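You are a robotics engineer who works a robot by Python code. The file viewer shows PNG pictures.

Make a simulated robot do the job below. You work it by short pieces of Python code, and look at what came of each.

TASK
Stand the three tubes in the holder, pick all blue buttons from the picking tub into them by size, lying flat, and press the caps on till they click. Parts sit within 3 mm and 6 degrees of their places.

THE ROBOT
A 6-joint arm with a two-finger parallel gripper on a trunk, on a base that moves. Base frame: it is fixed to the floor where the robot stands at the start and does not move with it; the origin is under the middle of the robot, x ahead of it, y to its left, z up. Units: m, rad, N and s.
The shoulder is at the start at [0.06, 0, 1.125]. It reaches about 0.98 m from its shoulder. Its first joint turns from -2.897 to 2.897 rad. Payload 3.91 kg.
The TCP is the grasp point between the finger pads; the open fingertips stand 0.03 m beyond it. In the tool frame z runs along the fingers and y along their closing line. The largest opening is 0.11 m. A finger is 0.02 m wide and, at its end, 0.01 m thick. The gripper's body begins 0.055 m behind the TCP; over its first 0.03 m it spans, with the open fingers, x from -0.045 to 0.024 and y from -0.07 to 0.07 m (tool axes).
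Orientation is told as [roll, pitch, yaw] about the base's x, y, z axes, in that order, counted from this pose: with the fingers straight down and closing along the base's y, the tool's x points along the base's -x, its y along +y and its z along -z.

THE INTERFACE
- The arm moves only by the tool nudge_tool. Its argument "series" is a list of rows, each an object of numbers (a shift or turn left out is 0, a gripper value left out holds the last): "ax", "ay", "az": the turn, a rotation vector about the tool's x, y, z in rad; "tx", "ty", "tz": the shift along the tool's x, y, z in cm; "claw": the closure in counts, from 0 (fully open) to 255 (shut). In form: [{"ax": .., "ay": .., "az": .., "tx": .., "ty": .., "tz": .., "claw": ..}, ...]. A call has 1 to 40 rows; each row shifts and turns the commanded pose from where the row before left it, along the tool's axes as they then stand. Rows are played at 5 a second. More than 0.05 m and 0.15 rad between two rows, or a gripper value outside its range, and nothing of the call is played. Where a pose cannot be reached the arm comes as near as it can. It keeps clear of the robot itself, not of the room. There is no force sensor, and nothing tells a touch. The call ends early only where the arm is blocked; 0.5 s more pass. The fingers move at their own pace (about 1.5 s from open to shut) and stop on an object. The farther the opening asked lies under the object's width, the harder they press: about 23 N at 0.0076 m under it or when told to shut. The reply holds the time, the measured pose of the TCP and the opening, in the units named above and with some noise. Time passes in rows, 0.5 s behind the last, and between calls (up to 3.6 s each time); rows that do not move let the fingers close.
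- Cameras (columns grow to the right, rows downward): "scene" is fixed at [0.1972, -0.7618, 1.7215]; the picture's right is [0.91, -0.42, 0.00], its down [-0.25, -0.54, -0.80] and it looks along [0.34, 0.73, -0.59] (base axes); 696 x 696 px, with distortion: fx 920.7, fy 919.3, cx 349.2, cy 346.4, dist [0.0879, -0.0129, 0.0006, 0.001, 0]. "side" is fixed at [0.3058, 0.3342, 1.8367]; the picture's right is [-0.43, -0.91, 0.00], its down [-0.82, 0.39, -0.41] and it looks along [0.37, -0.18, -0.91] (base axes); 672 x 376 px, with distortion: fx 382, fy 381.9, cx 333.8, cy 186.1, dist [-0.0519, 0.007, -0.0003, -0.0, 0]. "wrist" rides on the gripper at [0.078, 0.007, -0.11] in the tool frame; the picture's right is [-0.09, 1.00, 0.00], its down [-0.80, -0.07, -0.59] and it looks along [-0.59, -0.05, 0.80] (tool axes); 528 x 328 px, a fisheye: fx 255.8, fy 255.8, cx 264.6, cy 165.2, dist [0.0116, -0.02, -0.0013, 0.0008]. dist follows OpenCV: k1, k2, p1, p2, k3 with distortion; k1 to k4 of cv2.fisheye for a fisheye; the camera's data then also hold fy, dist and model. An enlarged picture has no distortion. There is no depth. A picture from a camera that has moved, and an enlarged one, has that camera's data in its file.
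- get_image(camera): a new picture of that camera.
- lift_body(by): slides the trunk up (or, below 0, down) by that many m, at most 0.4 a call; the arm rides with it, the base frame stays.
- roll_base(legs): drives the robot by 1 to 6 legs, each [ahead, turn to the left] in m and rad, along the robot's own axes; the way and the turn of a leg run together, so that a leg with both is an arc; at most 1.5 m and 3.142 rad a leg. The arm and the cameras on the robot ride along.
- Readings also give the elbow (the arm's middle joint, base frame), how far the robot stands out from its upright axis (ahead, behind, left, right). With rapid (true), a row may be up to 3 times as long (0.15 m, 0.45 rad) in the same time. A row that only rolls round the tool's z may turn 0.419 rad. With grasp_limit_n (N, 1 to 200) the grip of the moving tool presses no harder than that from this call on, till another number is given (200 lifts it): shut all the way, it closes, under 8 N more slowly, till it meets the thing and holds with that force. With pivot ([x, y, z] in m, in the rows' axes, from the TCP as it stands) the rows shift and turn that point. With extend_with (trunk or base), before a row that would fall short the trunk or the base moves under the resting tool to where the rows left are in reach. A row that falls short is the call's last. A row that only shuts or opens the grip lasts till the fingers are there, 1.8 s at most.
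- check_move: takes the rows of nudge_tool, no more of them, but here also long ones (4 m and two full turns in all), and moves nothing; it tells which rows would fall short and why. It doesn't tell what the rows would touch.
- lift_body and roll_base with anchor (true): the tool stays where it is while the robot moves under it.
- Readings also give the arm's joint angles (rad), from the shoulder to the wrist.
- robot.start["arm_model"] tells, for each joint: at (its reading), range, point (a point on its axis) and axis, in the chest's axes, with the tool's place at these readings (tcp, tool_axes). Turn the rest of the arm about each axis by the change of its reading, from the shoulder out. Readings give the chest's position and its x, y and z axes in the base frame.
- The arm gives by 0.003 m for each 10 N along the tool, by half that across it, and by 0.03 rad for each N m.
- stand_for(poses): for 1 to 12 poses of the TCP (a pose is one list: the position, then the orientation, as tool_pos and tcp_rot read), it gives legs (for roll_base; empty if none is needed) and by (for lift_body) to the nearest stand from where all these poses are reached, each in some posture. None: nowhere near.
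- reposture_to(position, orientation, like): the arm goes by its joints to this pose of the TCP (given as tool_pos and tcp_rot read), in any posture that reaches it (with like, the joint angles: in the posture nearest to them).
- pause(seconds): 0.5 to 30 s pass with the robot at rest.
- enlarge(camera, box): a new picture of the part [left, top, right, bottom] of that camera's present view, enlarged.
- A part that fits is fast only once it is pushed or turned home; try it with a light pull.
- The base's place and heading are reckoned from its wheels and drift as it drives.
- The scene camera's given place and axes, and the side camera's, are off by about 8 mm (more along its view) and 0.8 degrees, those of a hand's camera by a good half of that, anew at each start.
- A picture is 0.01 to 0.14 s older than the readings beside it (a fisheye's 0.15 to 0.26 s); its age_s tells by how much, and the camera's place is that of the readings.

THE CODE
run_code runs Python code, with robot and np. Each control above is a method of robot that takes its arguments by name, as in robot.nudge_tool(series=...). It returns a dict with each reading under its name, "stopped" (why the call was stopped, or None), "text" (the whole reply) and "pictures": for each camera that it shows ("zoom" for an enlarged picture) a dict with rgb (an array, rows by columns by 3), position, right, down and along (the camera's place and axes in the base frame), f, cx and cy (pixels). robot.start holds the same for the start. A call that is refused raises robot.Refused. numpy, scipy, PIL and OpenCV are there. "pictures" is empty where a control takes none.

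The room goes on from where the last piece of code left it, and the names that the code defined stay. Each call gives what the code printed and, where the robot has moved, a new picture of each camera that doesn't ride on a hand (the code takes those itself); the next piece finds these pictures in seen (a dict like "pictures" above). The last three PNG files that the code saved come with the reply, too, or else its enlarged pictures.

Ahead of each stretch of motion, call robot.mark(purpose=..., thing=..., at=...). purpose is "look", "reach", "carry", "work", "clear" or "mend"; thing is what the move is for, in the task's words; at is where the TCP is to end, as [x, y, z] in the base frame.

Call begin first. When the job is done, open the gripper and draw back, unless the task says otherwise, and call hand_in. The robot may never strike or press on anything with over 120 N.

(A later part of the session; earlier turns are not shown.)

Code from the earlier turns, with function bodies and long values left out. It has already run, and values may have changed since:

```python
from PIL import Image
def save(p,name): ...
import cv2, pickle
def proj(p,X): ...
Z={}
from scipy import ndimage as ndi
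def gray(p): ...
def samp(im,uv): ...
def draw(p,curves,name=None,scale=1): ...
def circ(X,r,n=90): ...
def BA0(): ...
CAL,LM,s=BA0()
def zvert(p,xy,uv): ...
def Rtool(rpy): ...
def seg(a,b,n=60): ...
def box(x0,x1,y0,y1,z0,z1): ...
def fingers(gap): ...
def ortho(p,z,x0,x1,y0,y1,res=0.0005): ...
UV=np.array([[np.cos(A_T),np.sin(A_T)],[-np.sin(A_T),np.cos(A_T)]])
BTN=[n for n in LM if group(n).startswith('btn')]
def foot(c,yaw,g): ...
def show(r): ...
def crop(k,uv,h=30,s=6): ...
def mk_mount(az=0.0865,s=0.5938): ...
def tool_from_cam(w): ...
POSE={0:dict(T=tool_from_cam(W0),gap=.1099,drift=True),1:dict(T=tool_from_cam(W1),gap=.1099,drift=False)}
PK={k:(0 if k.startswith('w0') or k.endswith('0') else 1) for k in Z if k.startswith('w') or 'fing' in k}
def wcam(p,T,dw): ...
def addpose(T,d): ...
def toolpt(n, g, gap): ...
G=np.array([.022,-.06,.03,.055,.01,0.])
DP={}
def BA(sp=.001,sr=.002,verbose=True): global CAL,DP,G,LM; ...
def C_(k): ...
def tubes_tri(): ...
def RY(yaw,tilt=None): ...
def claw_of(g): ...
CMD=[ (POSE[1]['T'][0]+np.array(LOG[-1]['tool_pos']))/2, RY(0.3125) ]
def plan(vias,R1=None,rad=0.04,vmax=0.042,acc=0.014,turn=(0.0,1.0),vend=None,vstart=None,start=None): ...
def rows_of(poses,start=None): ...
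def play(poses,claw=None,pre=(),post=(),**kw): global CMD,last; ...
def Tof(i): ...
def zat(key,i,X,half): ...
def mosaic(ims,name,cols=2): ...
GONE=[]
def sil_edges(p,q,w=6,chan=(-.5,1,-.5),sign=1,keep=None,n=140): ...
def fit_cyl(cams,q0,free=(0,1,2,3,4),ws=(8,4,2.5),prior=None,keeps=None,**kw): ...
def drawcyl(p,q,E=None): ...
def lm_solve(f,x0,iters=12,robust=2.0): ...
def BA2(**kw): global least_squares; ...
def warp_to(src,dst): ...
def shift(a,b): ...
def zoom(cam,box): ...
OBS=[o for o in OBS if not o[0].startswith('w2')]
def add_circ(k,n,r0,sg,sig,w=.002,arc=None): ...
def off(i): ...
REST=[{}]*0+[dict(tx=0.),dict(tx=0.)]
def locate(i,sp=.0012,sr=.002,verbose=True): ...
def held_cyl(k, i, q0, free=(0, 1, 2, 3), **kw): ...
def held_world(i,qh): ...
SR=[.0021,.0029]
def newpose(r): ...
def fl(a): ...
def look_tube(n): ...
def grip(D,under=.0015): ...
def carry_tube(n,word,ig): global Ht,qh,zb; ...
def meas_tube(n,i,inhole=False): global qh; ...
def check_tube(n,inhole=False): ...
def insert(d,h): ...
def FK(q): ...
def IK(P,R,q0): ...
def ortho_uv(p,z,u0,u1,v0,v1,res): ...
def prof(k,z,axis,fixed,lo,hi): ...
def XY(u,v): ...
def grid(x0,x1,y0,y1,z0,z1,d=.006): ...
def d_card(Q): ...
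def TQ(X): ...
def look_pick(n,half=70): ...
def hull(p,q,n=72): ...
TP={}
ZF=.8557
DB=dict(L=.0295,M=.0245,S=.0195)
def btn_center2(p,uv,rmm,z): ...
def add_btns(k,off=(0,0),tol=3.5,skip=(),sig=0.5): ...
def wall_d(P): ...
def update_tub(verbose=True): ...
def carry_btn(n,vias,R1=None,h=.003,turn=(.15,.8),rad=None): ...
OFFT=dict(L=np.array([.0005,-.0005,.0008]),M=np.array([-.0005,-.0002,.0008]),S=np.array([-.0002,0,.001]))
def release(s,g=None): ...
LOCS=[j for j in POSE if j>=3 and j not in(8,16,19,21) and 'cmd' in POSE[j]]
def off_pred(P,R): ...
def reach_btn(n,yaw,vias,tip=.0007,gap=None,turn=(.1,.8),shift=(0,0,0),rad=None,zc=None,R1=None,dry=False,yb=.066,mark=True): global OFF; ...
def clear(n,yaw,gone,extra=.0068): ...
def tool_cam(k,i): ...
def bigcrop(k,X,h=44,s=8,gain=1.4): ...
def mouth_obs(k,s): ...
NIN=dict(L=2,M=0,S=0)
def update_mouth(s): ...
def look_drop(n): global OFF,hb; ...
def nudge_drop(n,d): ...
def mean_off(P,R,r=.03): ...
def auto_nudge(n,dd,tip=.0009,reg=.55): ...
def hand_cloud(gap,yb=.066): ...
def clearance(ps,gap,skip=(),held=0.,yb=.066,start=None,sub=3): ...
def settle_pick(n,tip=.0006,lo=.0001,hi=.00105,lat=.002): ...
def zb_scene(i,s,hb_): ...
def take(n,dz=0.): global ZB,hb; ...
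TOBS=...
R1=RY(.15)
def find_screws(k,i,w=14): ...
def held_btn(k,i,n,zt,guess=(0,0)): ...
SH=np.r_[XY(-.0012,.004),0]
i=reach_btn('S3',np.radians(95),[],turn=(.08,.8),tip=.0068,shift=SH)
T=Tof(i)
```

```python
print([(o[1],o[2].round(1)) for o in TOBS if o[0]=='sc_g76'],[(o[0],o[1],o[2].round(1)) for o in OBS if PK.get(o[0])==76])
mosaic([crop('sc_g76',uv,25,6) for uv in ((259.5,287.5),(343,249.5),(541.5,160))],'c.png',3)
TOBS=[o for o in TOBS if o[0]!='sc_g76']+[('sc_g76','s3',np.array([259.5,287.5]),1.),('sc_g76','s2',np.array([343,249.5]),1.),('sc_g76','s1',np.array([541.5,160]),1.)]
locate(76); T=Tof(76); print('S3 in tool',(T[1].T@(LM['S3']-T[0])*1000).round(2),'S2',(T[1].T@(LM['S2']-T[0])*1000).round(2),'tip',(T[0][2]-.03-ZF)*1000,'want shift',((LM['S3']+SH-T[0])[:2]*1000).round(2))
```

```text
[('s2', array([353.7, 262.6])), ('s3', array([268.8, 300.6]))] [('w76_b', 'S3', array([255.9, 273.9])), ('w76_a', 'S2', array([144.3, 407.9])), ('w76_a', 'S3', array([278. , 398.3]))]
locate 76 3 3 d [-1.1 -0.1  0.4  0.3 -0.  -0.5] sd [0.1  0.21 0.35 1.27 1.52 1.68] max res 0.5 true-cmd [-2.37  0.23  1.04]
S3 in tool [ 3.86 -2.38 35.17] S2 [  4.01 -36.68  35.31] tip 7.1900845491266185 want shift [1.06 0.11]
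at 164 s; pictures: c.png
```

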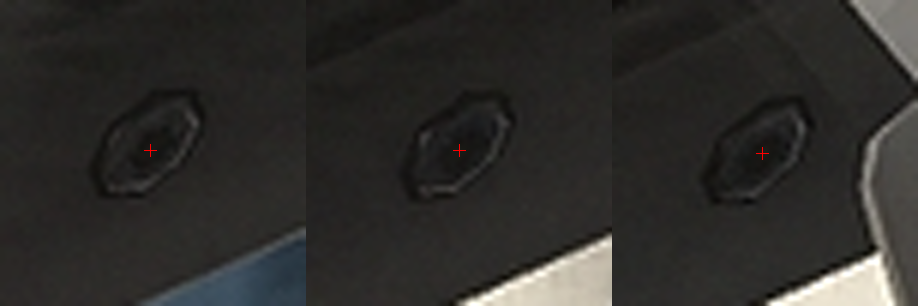

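```python
import inspect
c=CMD[0].copy()
play([(c+[.0007,.0001,-.002],CMD[1].copy()),(c+[.0007,.0001,-.0064],CMD[1].copy())],post=REST)
i=look_pick('S3'); print([o for o in TOBS if PK.get(o[0])==i])
```

```text
4 rows t 164.5 cmd [ 0.6939 -0.1372  0.8855] | read-cmd [-0.8 -0.6 -0.1] [-1.6 -4.2 -1.1] | cam-cmd [-2.1 -0.2 -0.9] [ 1.  -3.1 -6.7] gap 0.0264 
locate 77 1 2 d [-1.5 -2.   1.3 26.9  4.4 10.1] sd [0.33 0.51 0.77 2.82 1.99 2.86] max res 5.5 true-cmd [-2.78 -1.69  1.93]
S3 in tool [ 2.86 -2.32 29.58] tip above ZF 1.68
[('sc_g77', 's2', array([357.91762571, 259.74479886]), 0.7), ('sc_g77', 's3', array([271.24908928, 298.6855025 ]), 0.7)]
at 165 s; pictures: scene, side, a.png, b.png
```

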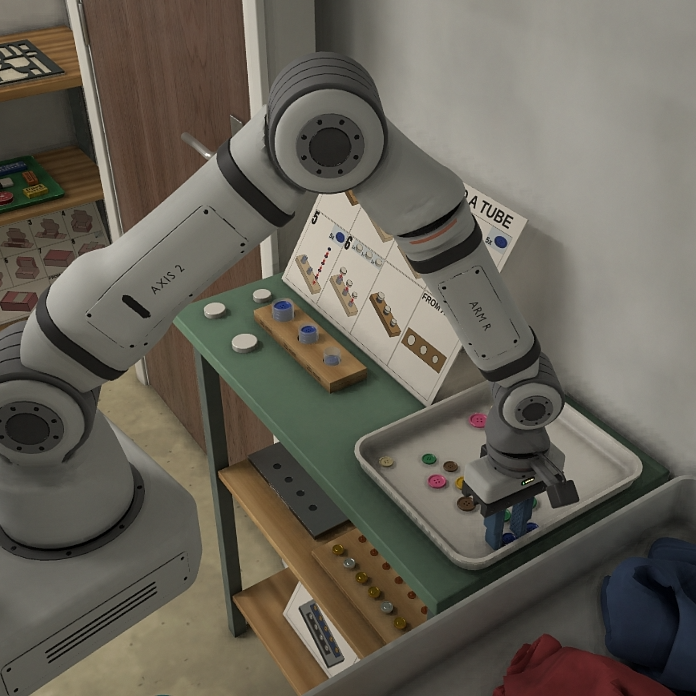

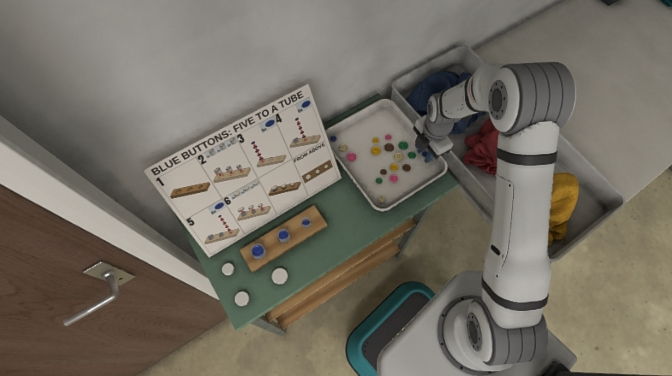

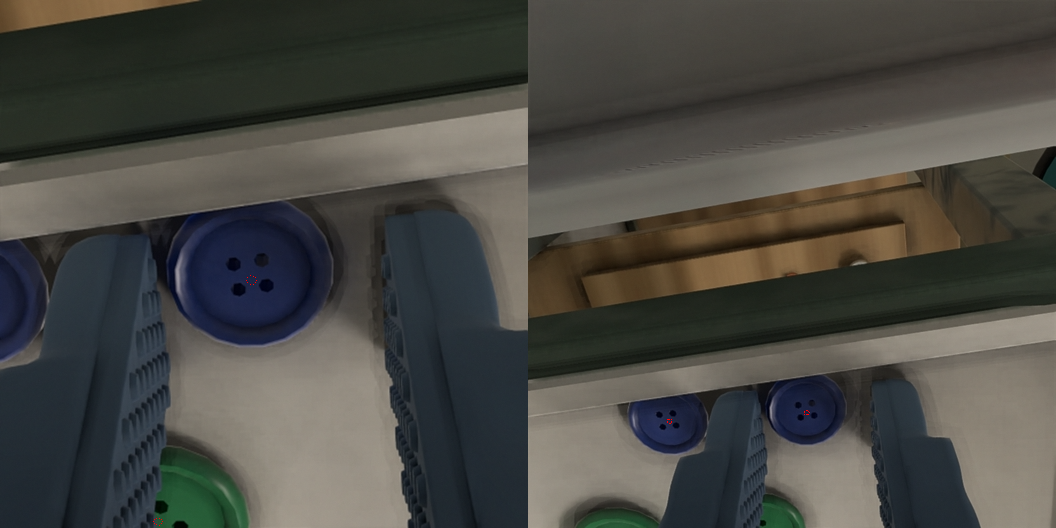

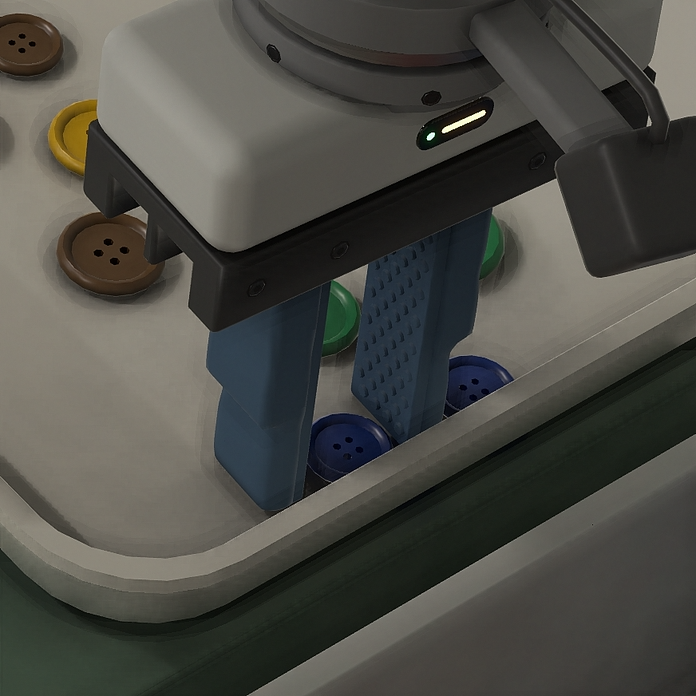

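```python
i=77;k='sc_g77'
TOBS[:]=[o for o in TOBS if PK.get(o[0])!=i]
def screw_manual(k,i,guess):
    p=C_(k); T=Tof(i); im=ndi.gaussian_filter(gray(p),0.8); t=np.linspace(0,2*np.pi,32,endpoint=False); out=[]
    for n,g0 in guess.items():
        c=toolpt(n,G,0); f=lambda r: proj(p,(c+np.c_[0*t,r*np.cos(t),r*np.sin(t)])@T[1].T+T[0]); uv=proj(p,T[0]+T[1]@c)[0]
        a,b=f(SR[0]),f(SR[1]); g_=np.arange(-2.4,2.41,.2); d=np.stack(np.meshgrid(g_,g_),-1).reshape(-1,2)+(np.array(g0)-uv)
        s_=(np.log(samp(im,b[None]+d[:,None])+5)-np.log(samp(im,a[None]+d[:,None])+5)).mean(1); j=s_.argmax()
        print(n,'pred',uv.round(1),'found',(uv+d[j]).round(1),round(s_[j],3)); out.append((k,n,np.array(g0,float),.9))
    return out
DP[i]=np.zeros(6)
for n in ('s0','s1','s2','s3'): print(n,toolpt(n,G,0).round(4),proj(C_(k),Tof(i)[0]+Tof(i)[1]@toolpt(n,G,0))[0].round(1))
print([o for o in TOBS if PK.get(o[0])==76])
a=np.asarray(Z[k]['rgb']).astype(float); a=np.clip(a*2.5,0,255).astype(np.uint8)[120:330,220:580]
Image.fromarray(cv2.resize(a,None,fx=3,fy=3,interpolation=cv2.INTER_CUBIC)).save('a.png')
```

```text
s0 [ 0.0231 -0.0458 -0.064 ] [622.9 122.5]
s1 [ 0.0231 -0.0251 -0.064 ] [543.9 158.3]
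s2 [ 0.0231  0.0251 -0.064 ] [346.9 247.5]
s3 [ 0.0231  0.0458 -0.064 ] [263.6 285.3]
[('sc_g76', 's3', array([259.5, 287.5]), 1.0), ('sc_g76', 's2', array([343. , 249.5]), 1.0), ('sc_g76', 's1', array([541.5, 160. ]), 1.0)]
at 165 s; pictures: a.png
```

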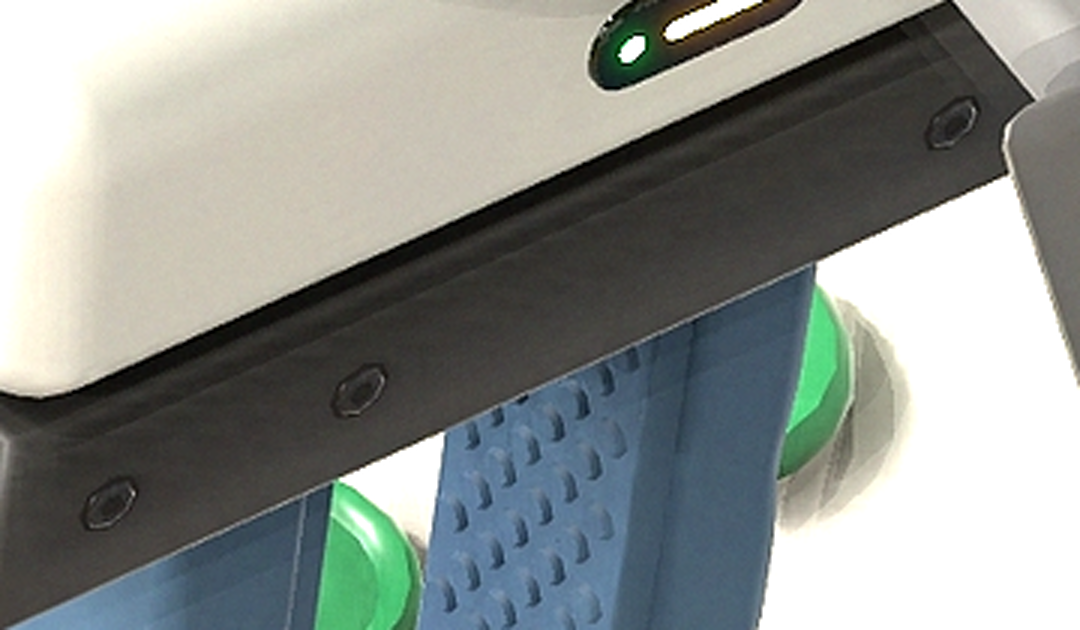

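```python
def px(x,y): return np.array([220+(x+.5)/3-.5,120+(y+.5)/3-.5])
TOBS.extend([(k,'s3',px(110,503),.8),(k,'s2',px(359,390),.8),(k,'s1',px(953,123),.8)])
locate(i); 
OBS[:]=[o for o in OBS if PK.get(o[0])!=i]
add_btns('w77_b',tol=14,sig=.8); add_btns('w77_a',tol=9,sig=.6); print([(o[0],o[1],np.round(o[2],1)) for o in OBS if PK.get(o[0])==i]); locate(i); T=Tof(i)
print('S3 in tool',(T[1].T@(LM['S3']-T[0])*1000).round(2),'tip above ZF',round((T[0][2]-.03-ZF)*1000,2), LM['S3'])
mosaic([draw(C_(kk),[circ(LM[m],.0006,10) for m in BTN if m not in GONE]+[circ(LM['S3'],.00975,80)]) for kk in ('w77_b','w77_a')],'a.png')
```

```text
locate 77 1 3 d [-1.6  0.1 -0.1 -0.1  0.3 -0.6] sd [0.25 0.38 0.56 1.52 1.55 1.63] max res 0.5 true-cmd [-2.92  0.46  0.59]
[('w77_b', 'S3', array([249.6, 274.2])), ('w77_a', 'S2', array([139.4, 419.5])), ('w77_a', 'S3', array([277.7, 409.7]))]
locate 77 3 3 d [-1.7  0.   0.2  0.6  0.3 -0.7] sd [0.09 0.2  0.32 1.2  1.48 1.61] max res 0.4 true-cmd [-3.04  0.37  0.8 ]
S3 in tool [ 4.13 -2.38 28.53] tip above ZF 0.56 [ 0.69370219 -0.14077762  0.85773184]
at 165 s; pictures: a.png
```

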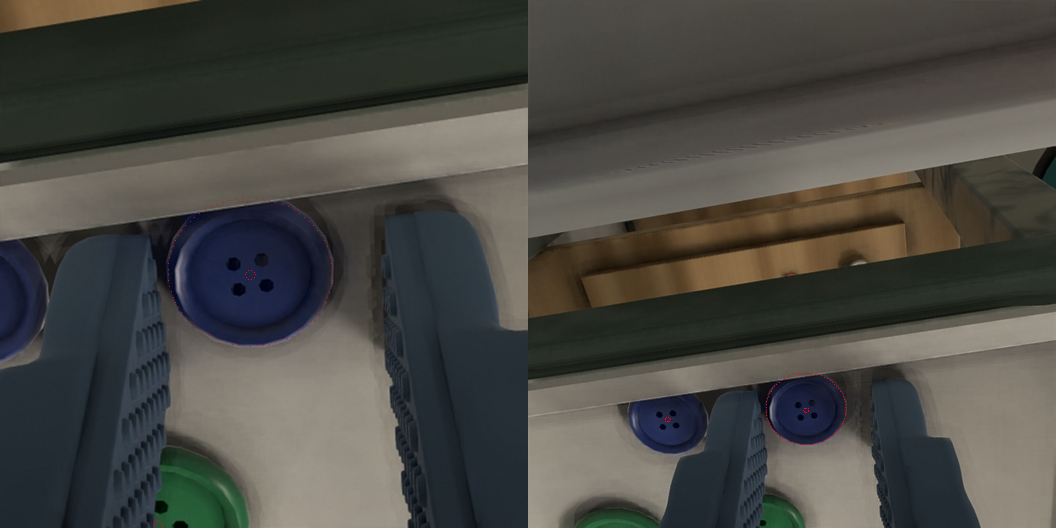

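```python
LOCS.append(77)
take('S3')
i=max(POSE); save(Z['w%d_b'%i],'b.png')
```

```text
2 rows t 165.3 cmd [ 0.6939 -0.1372  0.8855] | read-cmd [-0.4 -0.6 -0.5] [-1.6 -4.2 -1.1] | cam-cmd [-1.7 -0.2 -1.3] [ 0.9 -2.9 -6.6] gap 0.0193 
held [ 4.06  0.1  28.53] True tip above floor 0.56
at 165 s; pictures: scene, side, b.png
```

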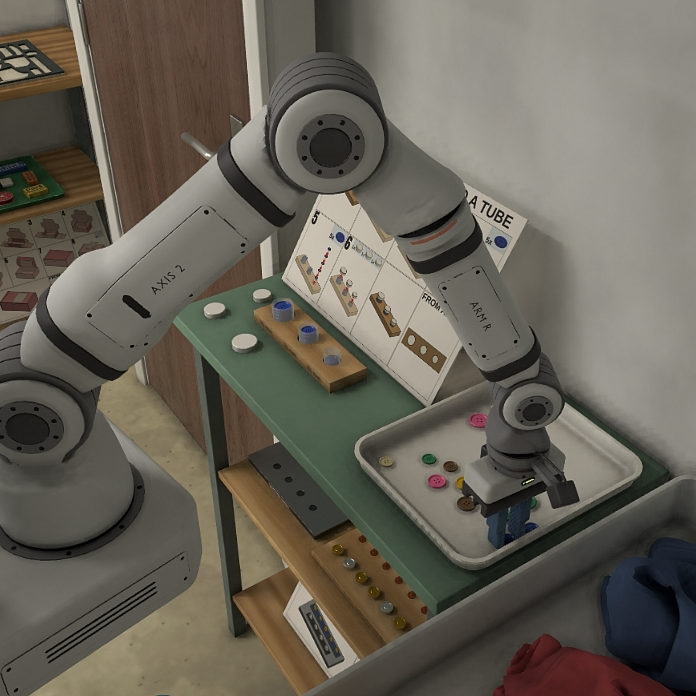

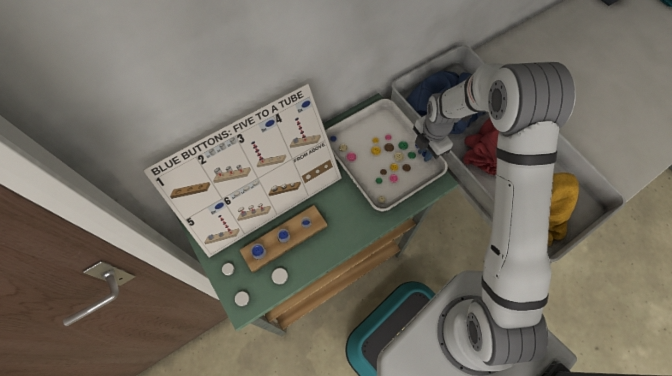

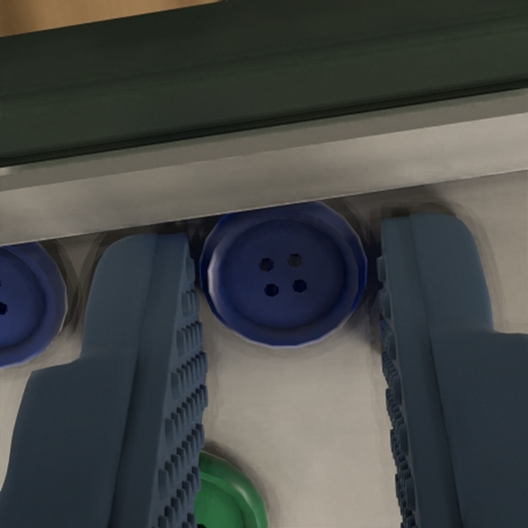

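```python
TP['S'][:2]=update_mouth('S')
print(OFFT['S'],TP['S'])
r=carry_btn('S3',[],R1=RY(.15),h=.0024,turn=(.15,.85))
i,dd=look_drop('S3'); LOCS.append(i); print(dd*1000)
```

```text
mouth S moved [-0.   -0.02] 0.25
[-0.0009  0.0008  0.0002] [0.63669602 0.26094243 0.88735482]
19 {'reach': -0.0, 'roll': 1.0, 'card': 56.8, 'wall': 177.8, 'arm-card': 135.1, 'tubes': 33.3, 'tub': 7.3, 'btn': 4.7}
21 rows t 169.6 cmd [0.6416 0.2607 0.9196] | read-cmd [ 1.2  0.9 -2.8] [0.8 1.1 1. ] | cam-cmd [-0.2  0.1 -1.9] [-0.8 -0.7  0.4] gap 0.0193 
mouth in wrist [ 0.4  -0.08  0.  ] 0.016
locate 79 1 4 d [ 0.3 -0.5 -0.9 -0.2  2.3 -0.2] sd [0.13 0.14 0.19 1.6  1.33 1.59] max res 0.8 true-cmd [-0.6   0.28 -0.74]
held [ 3.97  0.04 28.53] True button - mouth [ 0.33 -0.58] tip over rim 1.46 bottom over rim 0.94
[ 0.32632334 -0.57509363  1.46463431]
at 170 s; pictures: scene, side, a.png
```

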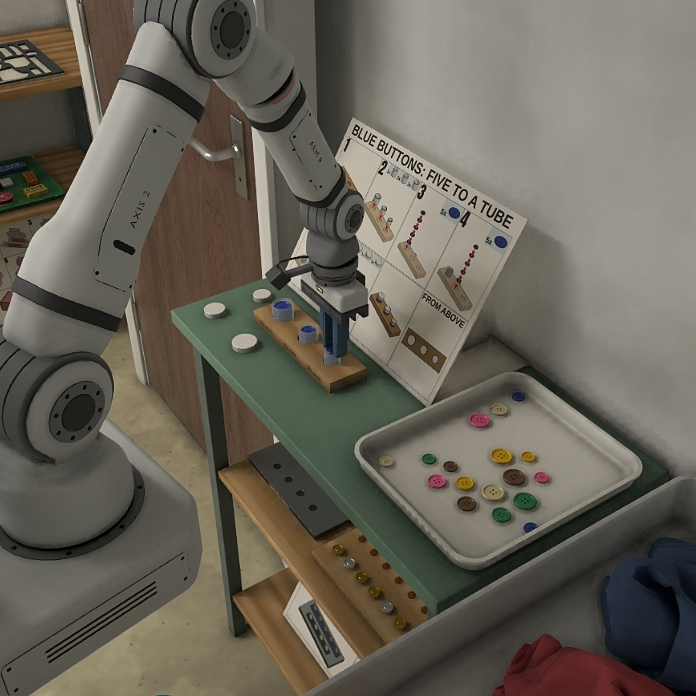

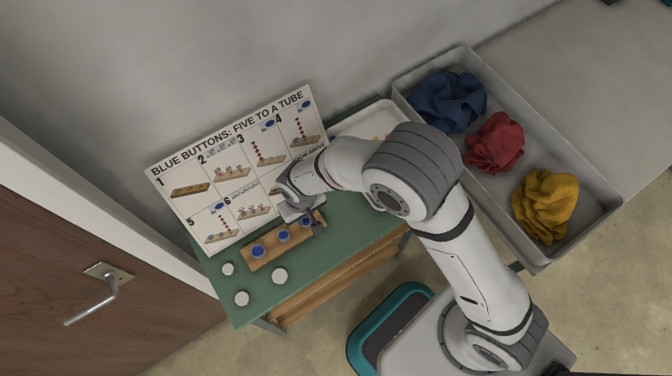

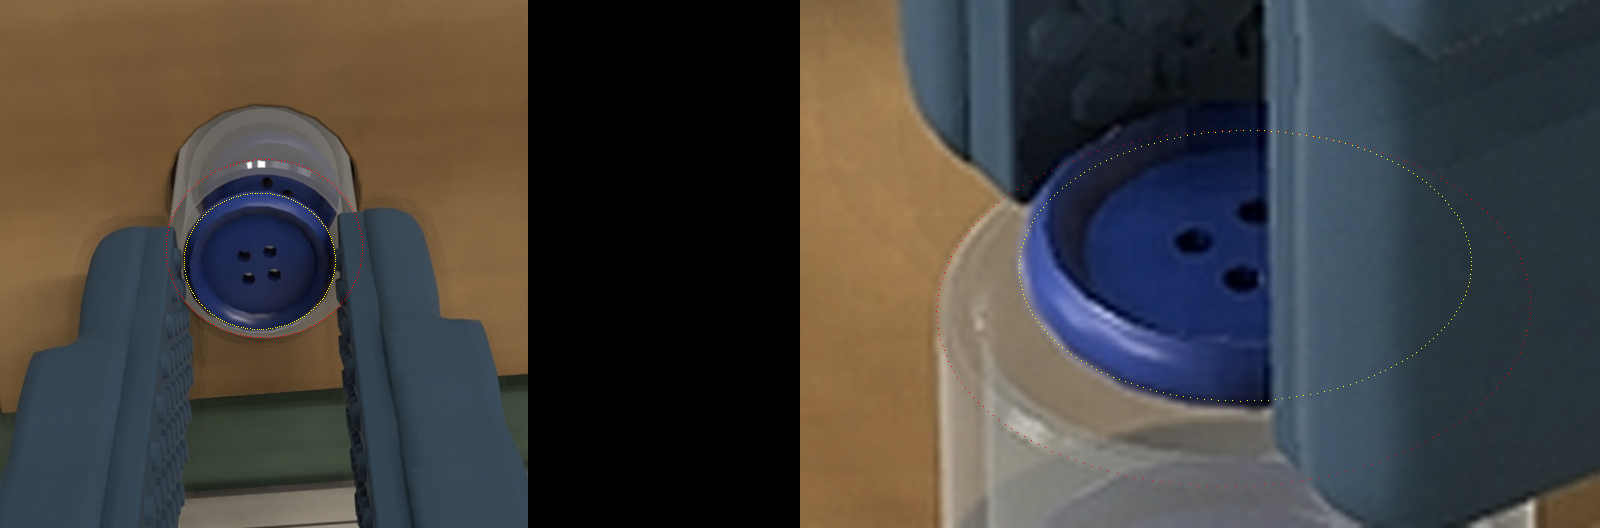

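```python
dd=nudge_drop('S3',[-.00022,.00037,0.]); print(dd*1000)
```

```text
4 rows t 170.5 cmd [0.6414 0.261  0.9196] | read-cmd [ 0.2 -0.1 -0.5] [ 1.1 -0.8  1. ] | cam-cmd [-0.8 -0.9 -0.3] [ 0.5 -3.5 -1.5] gap 0.0193 
mouth in wrist [-0.07  0.45  0.  ] 0.018
locate 80 1 4 d [-0.  -0.5  0.3 -0.2 -0.5 -0.1] sd [0.13 0.14 0.19 1.6  1.27 1.58] max res 0.2 true-cmd [-0.94  0.32  0.52]
held [ 3.97  0.04 28.53] True button - mouth [-0.09 -0.14] tip over rim 2.72 bottom over rim 2.18
[-0.08521244 -0.13891281  2.72224424]
at 171 s; pictures: scene, side, a.png
```

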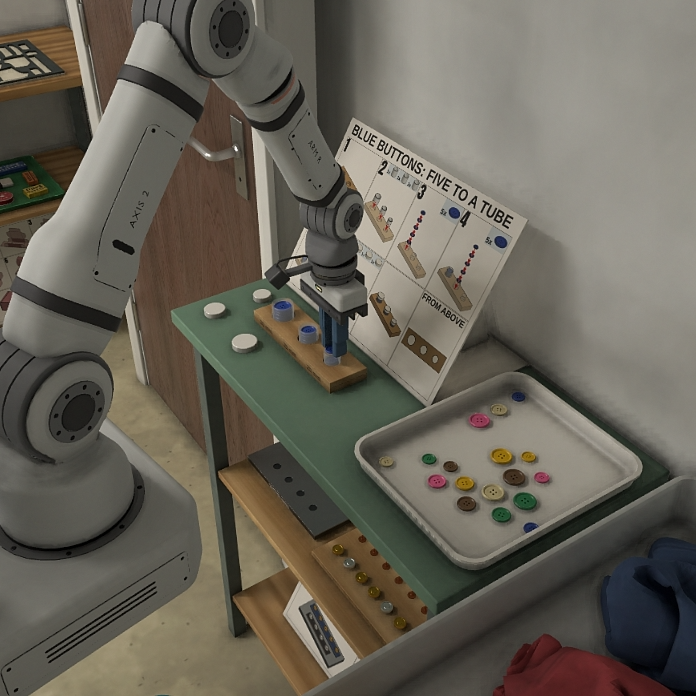

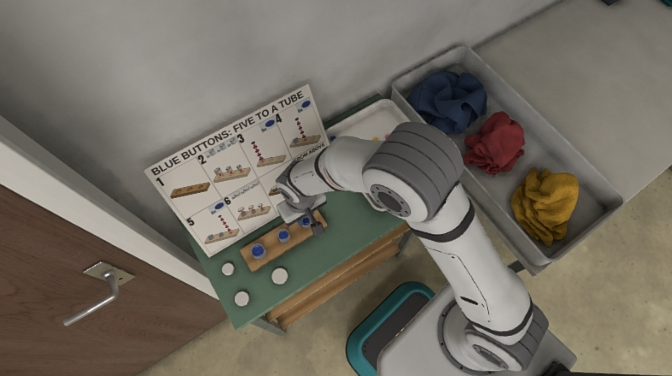

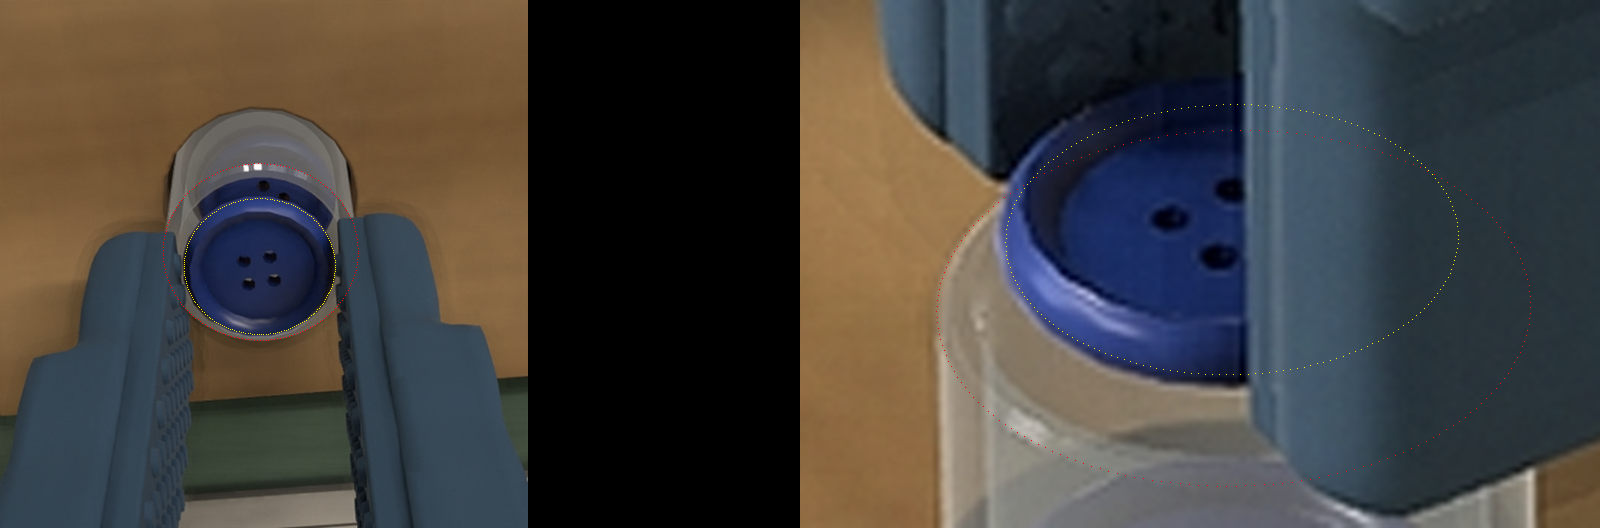

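```python
i=release('S',g=DB['S']+.0068)
```

```text
2 rows t 171.3 cmd [0.6414 0.261  0.9196] | read-cmd [ 0.3 -0.  -0.8] [ 1.1 -0.8  1. ] | cam-cmd [-0.6 -0.9 -0.6] [ 0.4 -3.3 -1.5] gap 0.0263
at 171 s; pictures: scene, side, a.png
```

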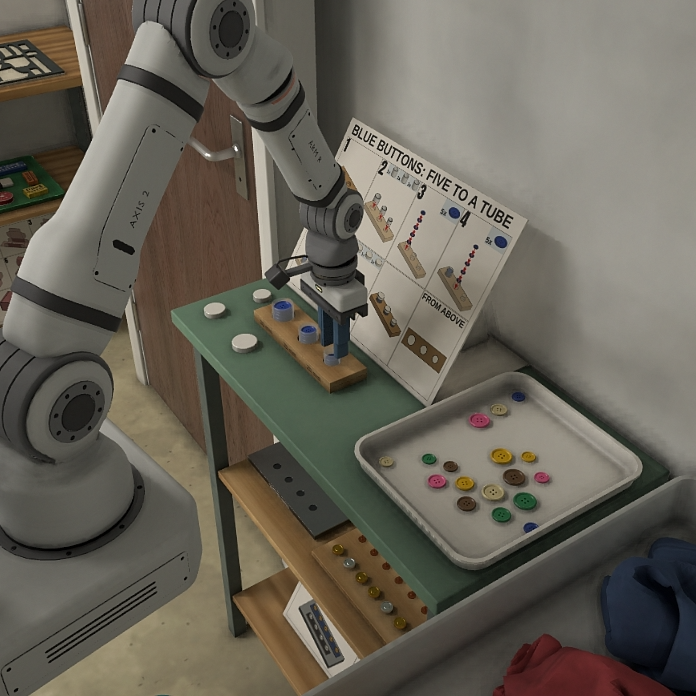

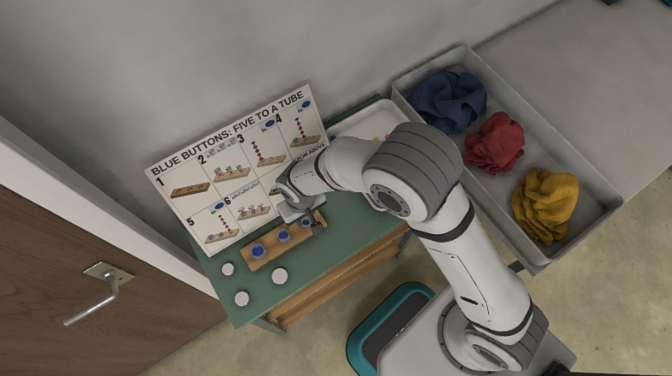

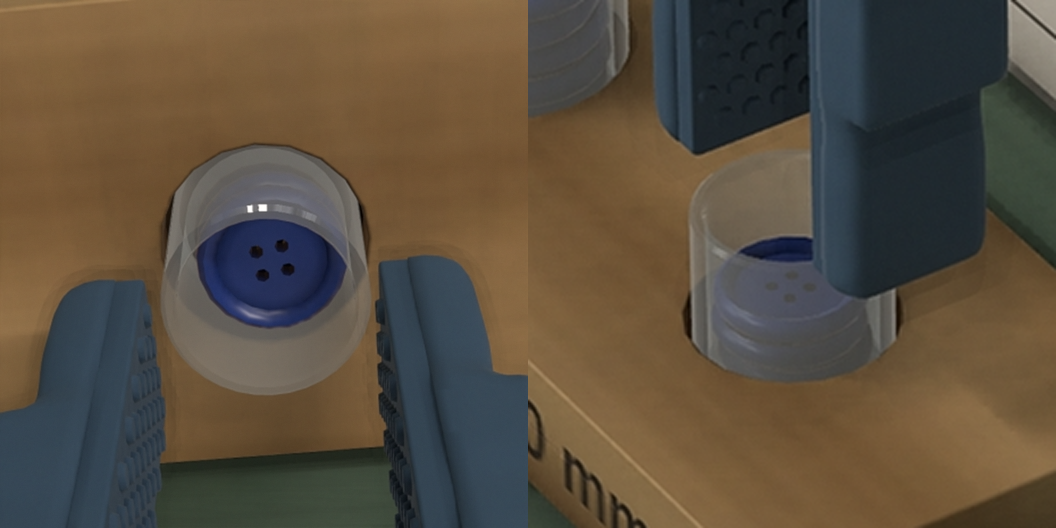

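```python
NIN['S']+=1
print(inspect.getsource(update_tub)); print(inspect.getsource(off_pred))
update_tub()
for n in ('S2','S1'): print(n,LM[n],UV(LM[n][:2]))
print([(j,(off(j)*1000).round(2)) for j in (76,77)])
R1=RY(np.radians(95)); print(off_pred(LM['S2'],R1))
ps=reach_btn('S2',np.radians(95),[],tip=.0007,shift=np.r_[XY(0,.0045),0],dry=True)
```

```text
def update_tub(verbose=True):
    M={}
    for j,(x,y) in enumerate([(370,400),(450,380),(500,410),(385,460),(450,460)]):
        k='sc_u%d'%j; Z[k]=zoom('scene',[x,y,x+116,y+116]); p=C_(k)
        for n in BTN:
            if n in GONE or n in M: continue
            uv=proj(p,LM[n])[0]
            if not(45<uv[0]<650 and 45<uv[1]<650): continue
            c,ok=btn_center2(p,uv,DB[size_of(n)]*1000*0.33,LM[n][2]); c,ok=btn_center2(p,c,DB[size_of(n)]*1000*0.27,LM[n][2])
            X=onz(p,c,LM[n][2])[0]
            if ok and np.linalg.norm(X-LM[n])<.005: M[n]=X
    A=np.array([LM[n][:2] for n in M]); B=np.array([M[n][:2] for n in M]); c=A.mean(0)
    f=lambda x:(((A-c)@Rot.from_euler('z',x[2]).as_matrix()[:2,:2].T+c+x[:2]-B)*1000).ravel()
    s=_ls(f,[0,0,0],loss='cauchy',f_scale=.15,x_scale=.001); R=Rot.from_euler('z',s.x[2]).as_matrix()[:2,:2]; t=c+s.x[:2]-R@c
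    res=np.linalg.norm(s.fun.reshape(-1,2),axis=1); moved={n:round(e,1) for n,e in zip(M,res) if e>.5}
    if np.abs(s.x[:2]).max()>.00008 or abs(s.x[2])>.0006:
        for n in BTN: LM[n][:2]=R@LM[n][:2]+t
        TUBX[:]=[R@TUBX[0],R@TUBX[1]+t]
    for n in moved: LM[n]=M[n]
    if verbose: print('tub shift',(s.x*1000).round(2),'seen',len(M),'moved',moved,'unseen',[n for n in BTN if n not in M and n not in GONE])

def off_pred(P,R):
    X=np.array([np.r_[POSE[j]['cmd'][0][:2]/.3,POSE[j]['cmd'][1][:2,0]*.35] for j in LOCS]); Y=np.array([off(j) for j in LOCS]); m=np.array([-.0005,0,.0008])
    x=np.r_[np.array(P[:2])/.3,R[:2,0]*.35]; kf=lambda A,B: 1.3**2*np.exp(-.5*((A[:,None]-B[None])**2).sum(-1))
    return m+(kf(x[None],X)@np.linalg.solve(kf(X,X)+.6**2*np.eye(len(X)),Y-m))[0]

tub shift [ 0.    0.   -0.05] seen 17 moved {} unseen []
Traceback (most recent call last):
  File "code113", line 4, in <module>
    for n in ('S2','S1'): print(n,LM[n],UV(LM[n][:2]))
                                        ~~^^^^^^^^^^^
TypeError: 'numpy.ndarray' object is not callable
at 171 s; pictures: 651_zoom.png, 652_zoom.png, 653_zoom.png
```

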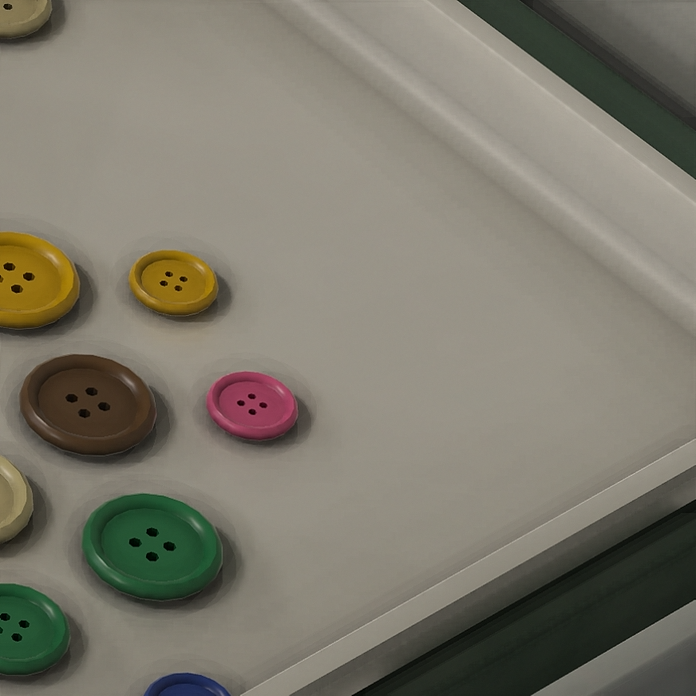

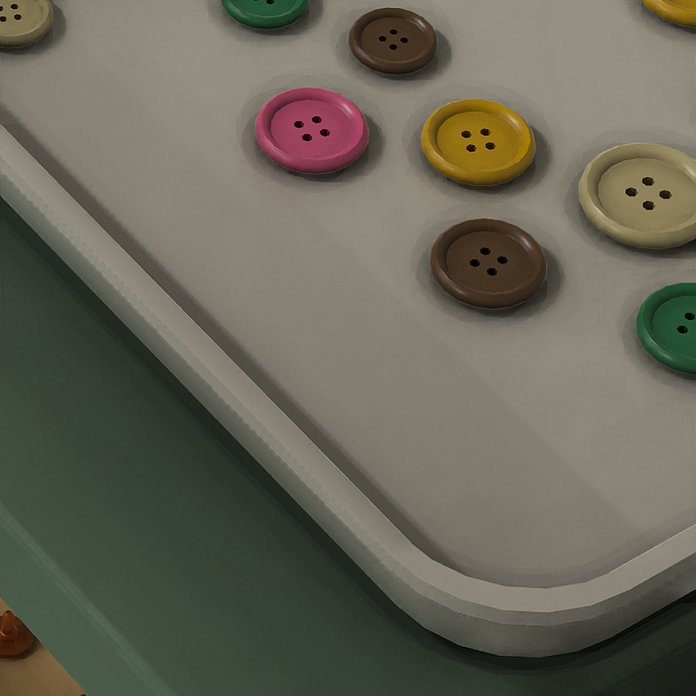

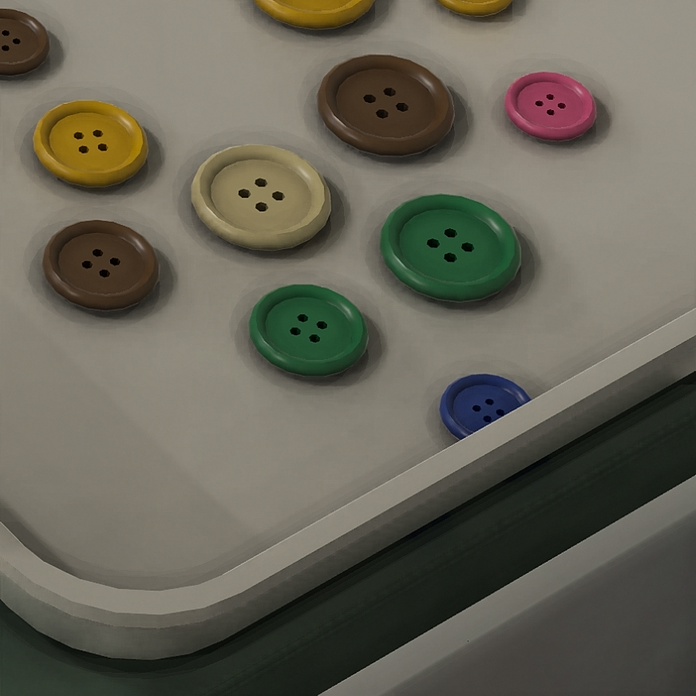

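```python
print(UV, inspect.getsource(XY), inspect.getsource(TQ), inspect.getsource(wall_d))
for n in ('S3','S2','S1'): print(n,LM[n],TQ(LM[n][None]),wall_d(LM[n][None,:2]))
print([(j,(off(j)*1000).round(2)) for j in (76,77)])
R1=RY(np.radians(98)); print(off_pred(LM['S2'],R1))
for sh in (.004,.005,.006):
    ps=reach_btn('S2',np.radians(98),[],tip=.0007,shift=np.r_[XY(0,sh),0],dry=True)
# what the last grip had
T=Tof(77); H=hand_cloud(.0264,.066); F=H['f']@T[1].T+T[0]; print('S3 grip: least wall_d of the fingers',wall_d(F[F[:,2]<.862][:,:2]).min())
```

```text
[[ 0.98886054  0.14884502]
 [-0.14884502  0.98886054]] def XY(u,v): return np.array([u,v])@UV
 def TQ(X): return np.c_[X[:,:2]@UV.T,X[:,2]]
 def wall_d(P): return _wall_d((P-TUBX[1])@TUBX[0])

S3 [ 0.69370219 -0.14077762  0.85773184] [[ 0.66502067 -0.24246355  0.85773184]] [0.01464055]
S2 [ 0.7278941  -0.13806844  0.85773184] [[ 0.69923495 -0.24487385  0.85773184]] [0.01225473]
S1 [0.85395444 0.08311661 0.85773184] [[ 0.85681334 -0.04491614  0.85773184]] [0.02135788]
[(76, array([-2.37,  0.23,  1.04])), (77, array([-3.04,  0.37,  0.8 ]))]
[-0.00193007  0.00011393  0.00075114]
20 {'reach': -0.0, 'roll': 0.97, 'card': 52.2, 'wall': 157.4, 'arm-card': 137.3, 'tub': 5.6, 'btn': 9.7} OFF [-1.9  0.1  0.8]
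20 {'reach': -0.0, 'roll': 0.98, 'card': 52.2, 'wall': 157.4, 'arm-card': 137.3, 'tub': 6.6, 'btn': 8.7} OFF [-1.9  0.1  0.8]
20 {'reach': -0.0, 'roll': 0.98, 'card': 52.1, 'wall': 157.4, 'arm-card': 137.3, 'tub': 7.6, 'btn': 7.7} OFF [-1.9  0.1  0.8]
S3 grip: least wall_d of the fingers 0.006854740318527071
at 171 s; pictures: none, as the robot has not moved
```

```python
_find_screws=find_screws
TPL={n:(np.log(ndi.gaussian_filter(gray(Z['sc_g77']),.8)+5),uv) for k_,n,uv,_ in [o for o in TOBS if o[0]=='sc_g77']}
def find_screws(k,i,w=14):
    T=Tof(i)
    if np.arctan2(-T[1][1,0],-T[1][0,0])<1.4: return _find_screws(k,i,w)
    p=C_(k); im=np.log(ndi.gaussian_filter(gray(p),.8)+5); g=np.arange(-11,11.1,1.); P=np.stack(np.meshgrid(g,g),-1).reshape(-1,2); P=P[np.linalg.norm(P,axis=1)<=11]; out=[]
    for n,(ti,tuv) in TPL.items():
        uv=proj(p,T[0]+T[1]@toolpt(n,G,0))[0]; a=samp(ti,(tuv+P)[None])[0]; a=(a-a.mean())/a.std()
        def sc(d):
            b=samp(im,uv+d[:,None]+P[None]); b=(b-b.mean(1,keepdims=True))/b.std(1,keepdims=True); return (b*a).mean(1)
        g_=np.arange(-w,w+.1,1.); d=np.stack(np.meshgrid(g_,g_),-1).reshape(-1,2); d0=d[sc(d).argmax()]
        g_=np.arange(-1,1.01,.2); d=np.stack(np.meshgrid(g_,g_),-1).reshape(-1,2)+d0; s_=sc(d); j=s_.argmax(); print(n,d[j].round(1),round(s_[j],2))
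        if s_[j]>.5: out.append((k,n,uv+d[j],.8))
    return out
print(find_screws('sc_g76',76))
i=reach_btn('S2',np.radians(97),[],tip=.001,shift=np.r_[XY(0,.005),0]+[.0005,0,0],turn=(.15,.85))
```

```text
s3 [-0.2 -0.8] 0.96
s2 [-0.4 -0.8] 0.96
s1 [ 0.2 -0.4] 0.96
[('sc_g76', 's3', array([259.4309891 , 286.44075857]), 0.8), ('sc_g76', 's2', array([342.85074973, 248.67270397]), 0.8), ('sc_g76', 's1', array([541.21284494, 159.75063998]), 0.8)]
20 {'reach': -0.0, 'roll': 0.99, 'card': 54.2, 'wall': 155.3, 'arm-card': 137.3, 'tub': 6.2, 'btn': 9.2} OFF [-1.9  0.1  0.8]
22 rows t 175.8 cmd [ 0.7296 -0.1332  0.8859] | read-cmd [-0.1  1.  -1.1] [-1.9 -1.2 -1. ] | cam-cmd [-1.6  0.7 -2.5] [ 0.3 -1.8 -2.7] gap 0.0263 
s3 [-5.2  1. ] 0.92
s2 [-5.4  1.2] 0.94
s1 [-4.8  1.4] 0.89
locate 82 0 3 d [-0.9  0.4 -0.3 -0.1  0.  -0.5] sd [0.57 0.65 0.82 1.99 1.83 1.76] max res 0.3 true-cmd [-2.88  0.47  0.48]
S2 in tool [ 5.38 -0.51 28.7 ] tip above ZF 0.73
at 176 s; pictures: scene, side, a.png, b.png
```

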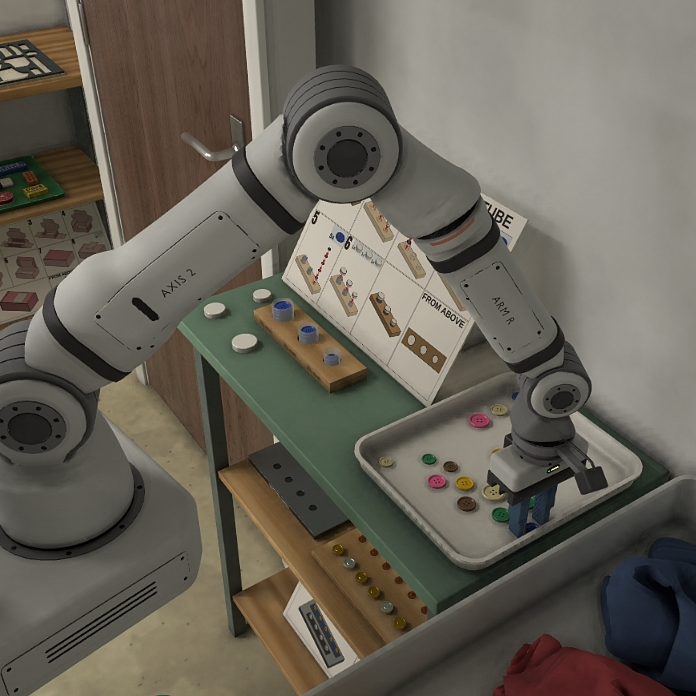

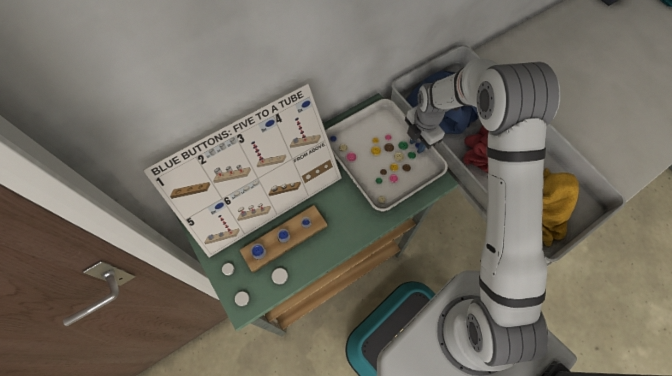

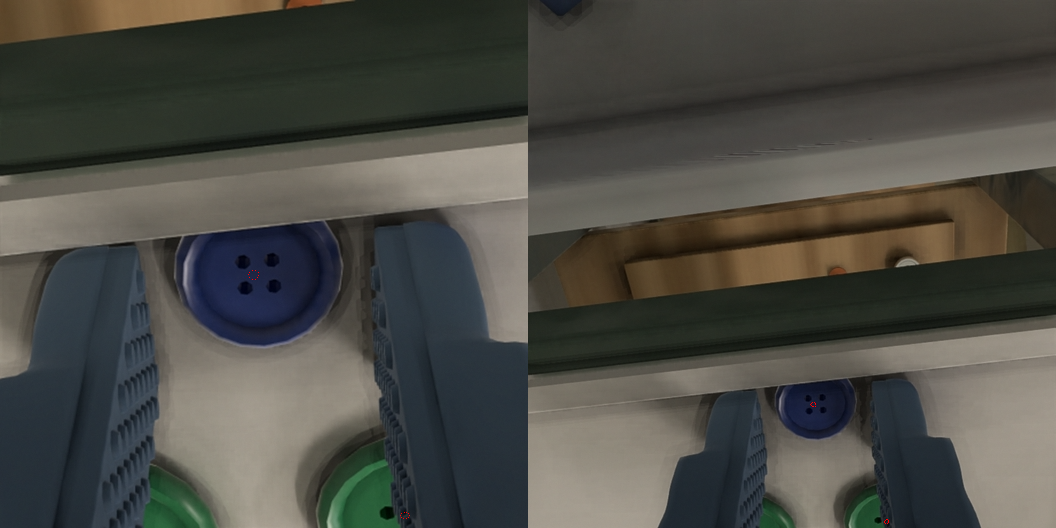

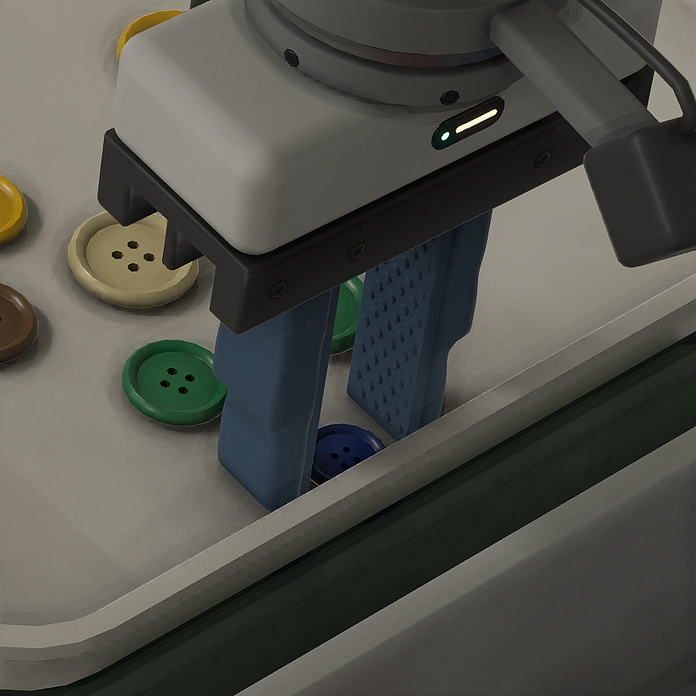

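```python
i=82
c_,ok=btn_center2(C_('w82_b'),np.array([258.8,273.5]),DB['S']*1000*.27,LM['S2'][2]); print(c_,ok)
OBS.append(('w82_b','S2',np.array([258.8,273.5]),.8)); locate(i); T=Tof(i)
print('S2 in tool',(T[1].T@(LM['S2']-T[0])*1000).round(2),'tip above ZF',round((T[0][2]-.03-ZF)*1000,2))
im=draw(C_('w82_b'),[circ(LM['S2'],.00975,120),circ(LM['S2'],.0005,12)]); Image.fromarray(cv2.resize(im,None,fx=2,fy=2,interpolation=cv2.INTER_CUBIC)).save('a.png')
```

```text
[258.06921573 273.42566025] True
locate 82 1 3 d [-0.4  0.9 -1.1 -0.5 -0.6 -0.8] sd [0.1  0.2  0.32 1.27 1.71 1.73] max res 0.5 true-cmd [-2.29  1.04 -0.31]
S2 in tool [ 5.86  0.16 27.92] tip above ZF -0.06
at 176 s; pictures: a.png
```

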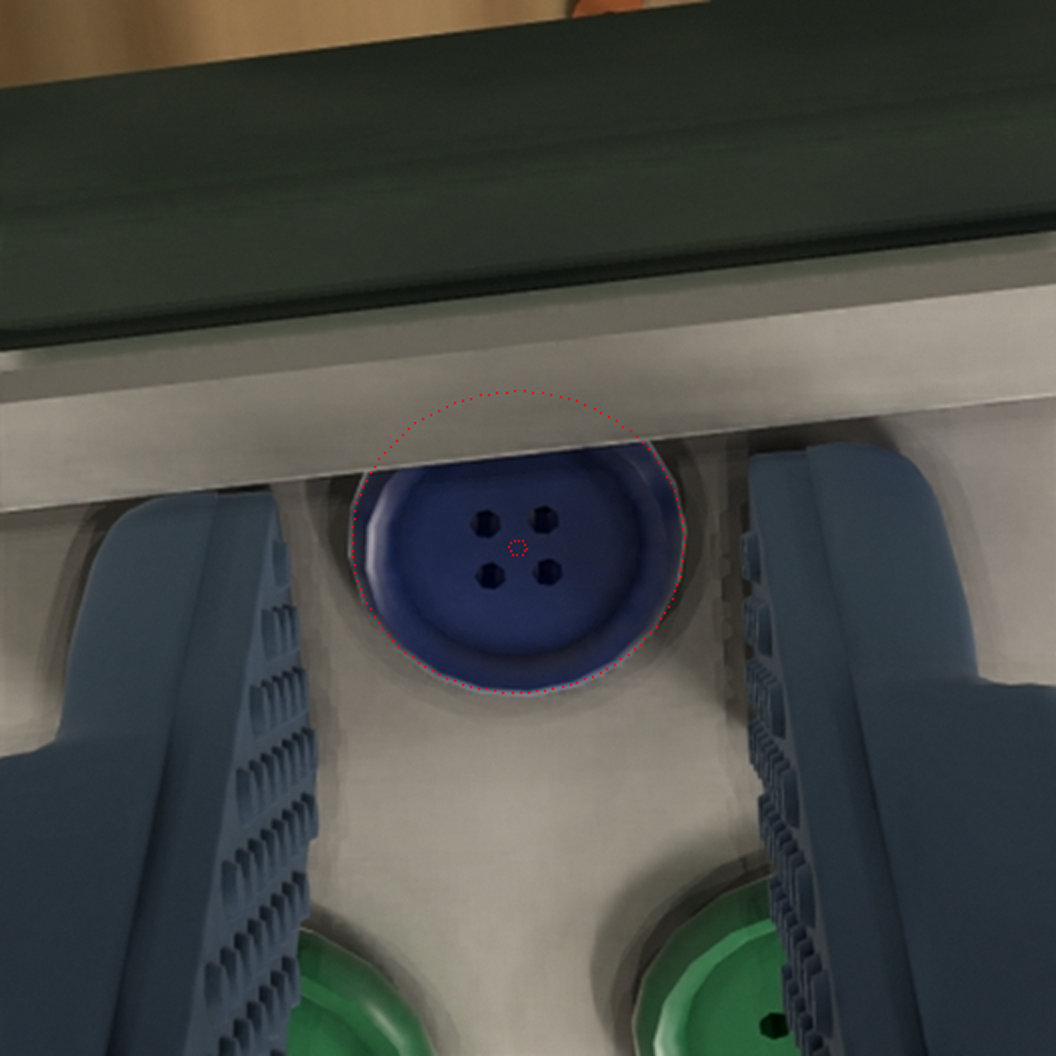

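```python
take('S2')
i=max(POSE); save(Z['w%d_b'%i],'b.png')
```

```text
2 rows t 176.6 cmd [ 0.7296 -0.1332  0.8859] | read-cmd [ 0.2  1.  -1.4] [-1.9 -1.2 -1. ] | cam-cmd [-1.4  0.7 -2.8] [ 0.1 -1.6 -2.7] gap 0.0191 
held [ 6.18  0.1  28.  ] True tip above floor -0.06
at 177 s; pictures: scene, side, b.png
```

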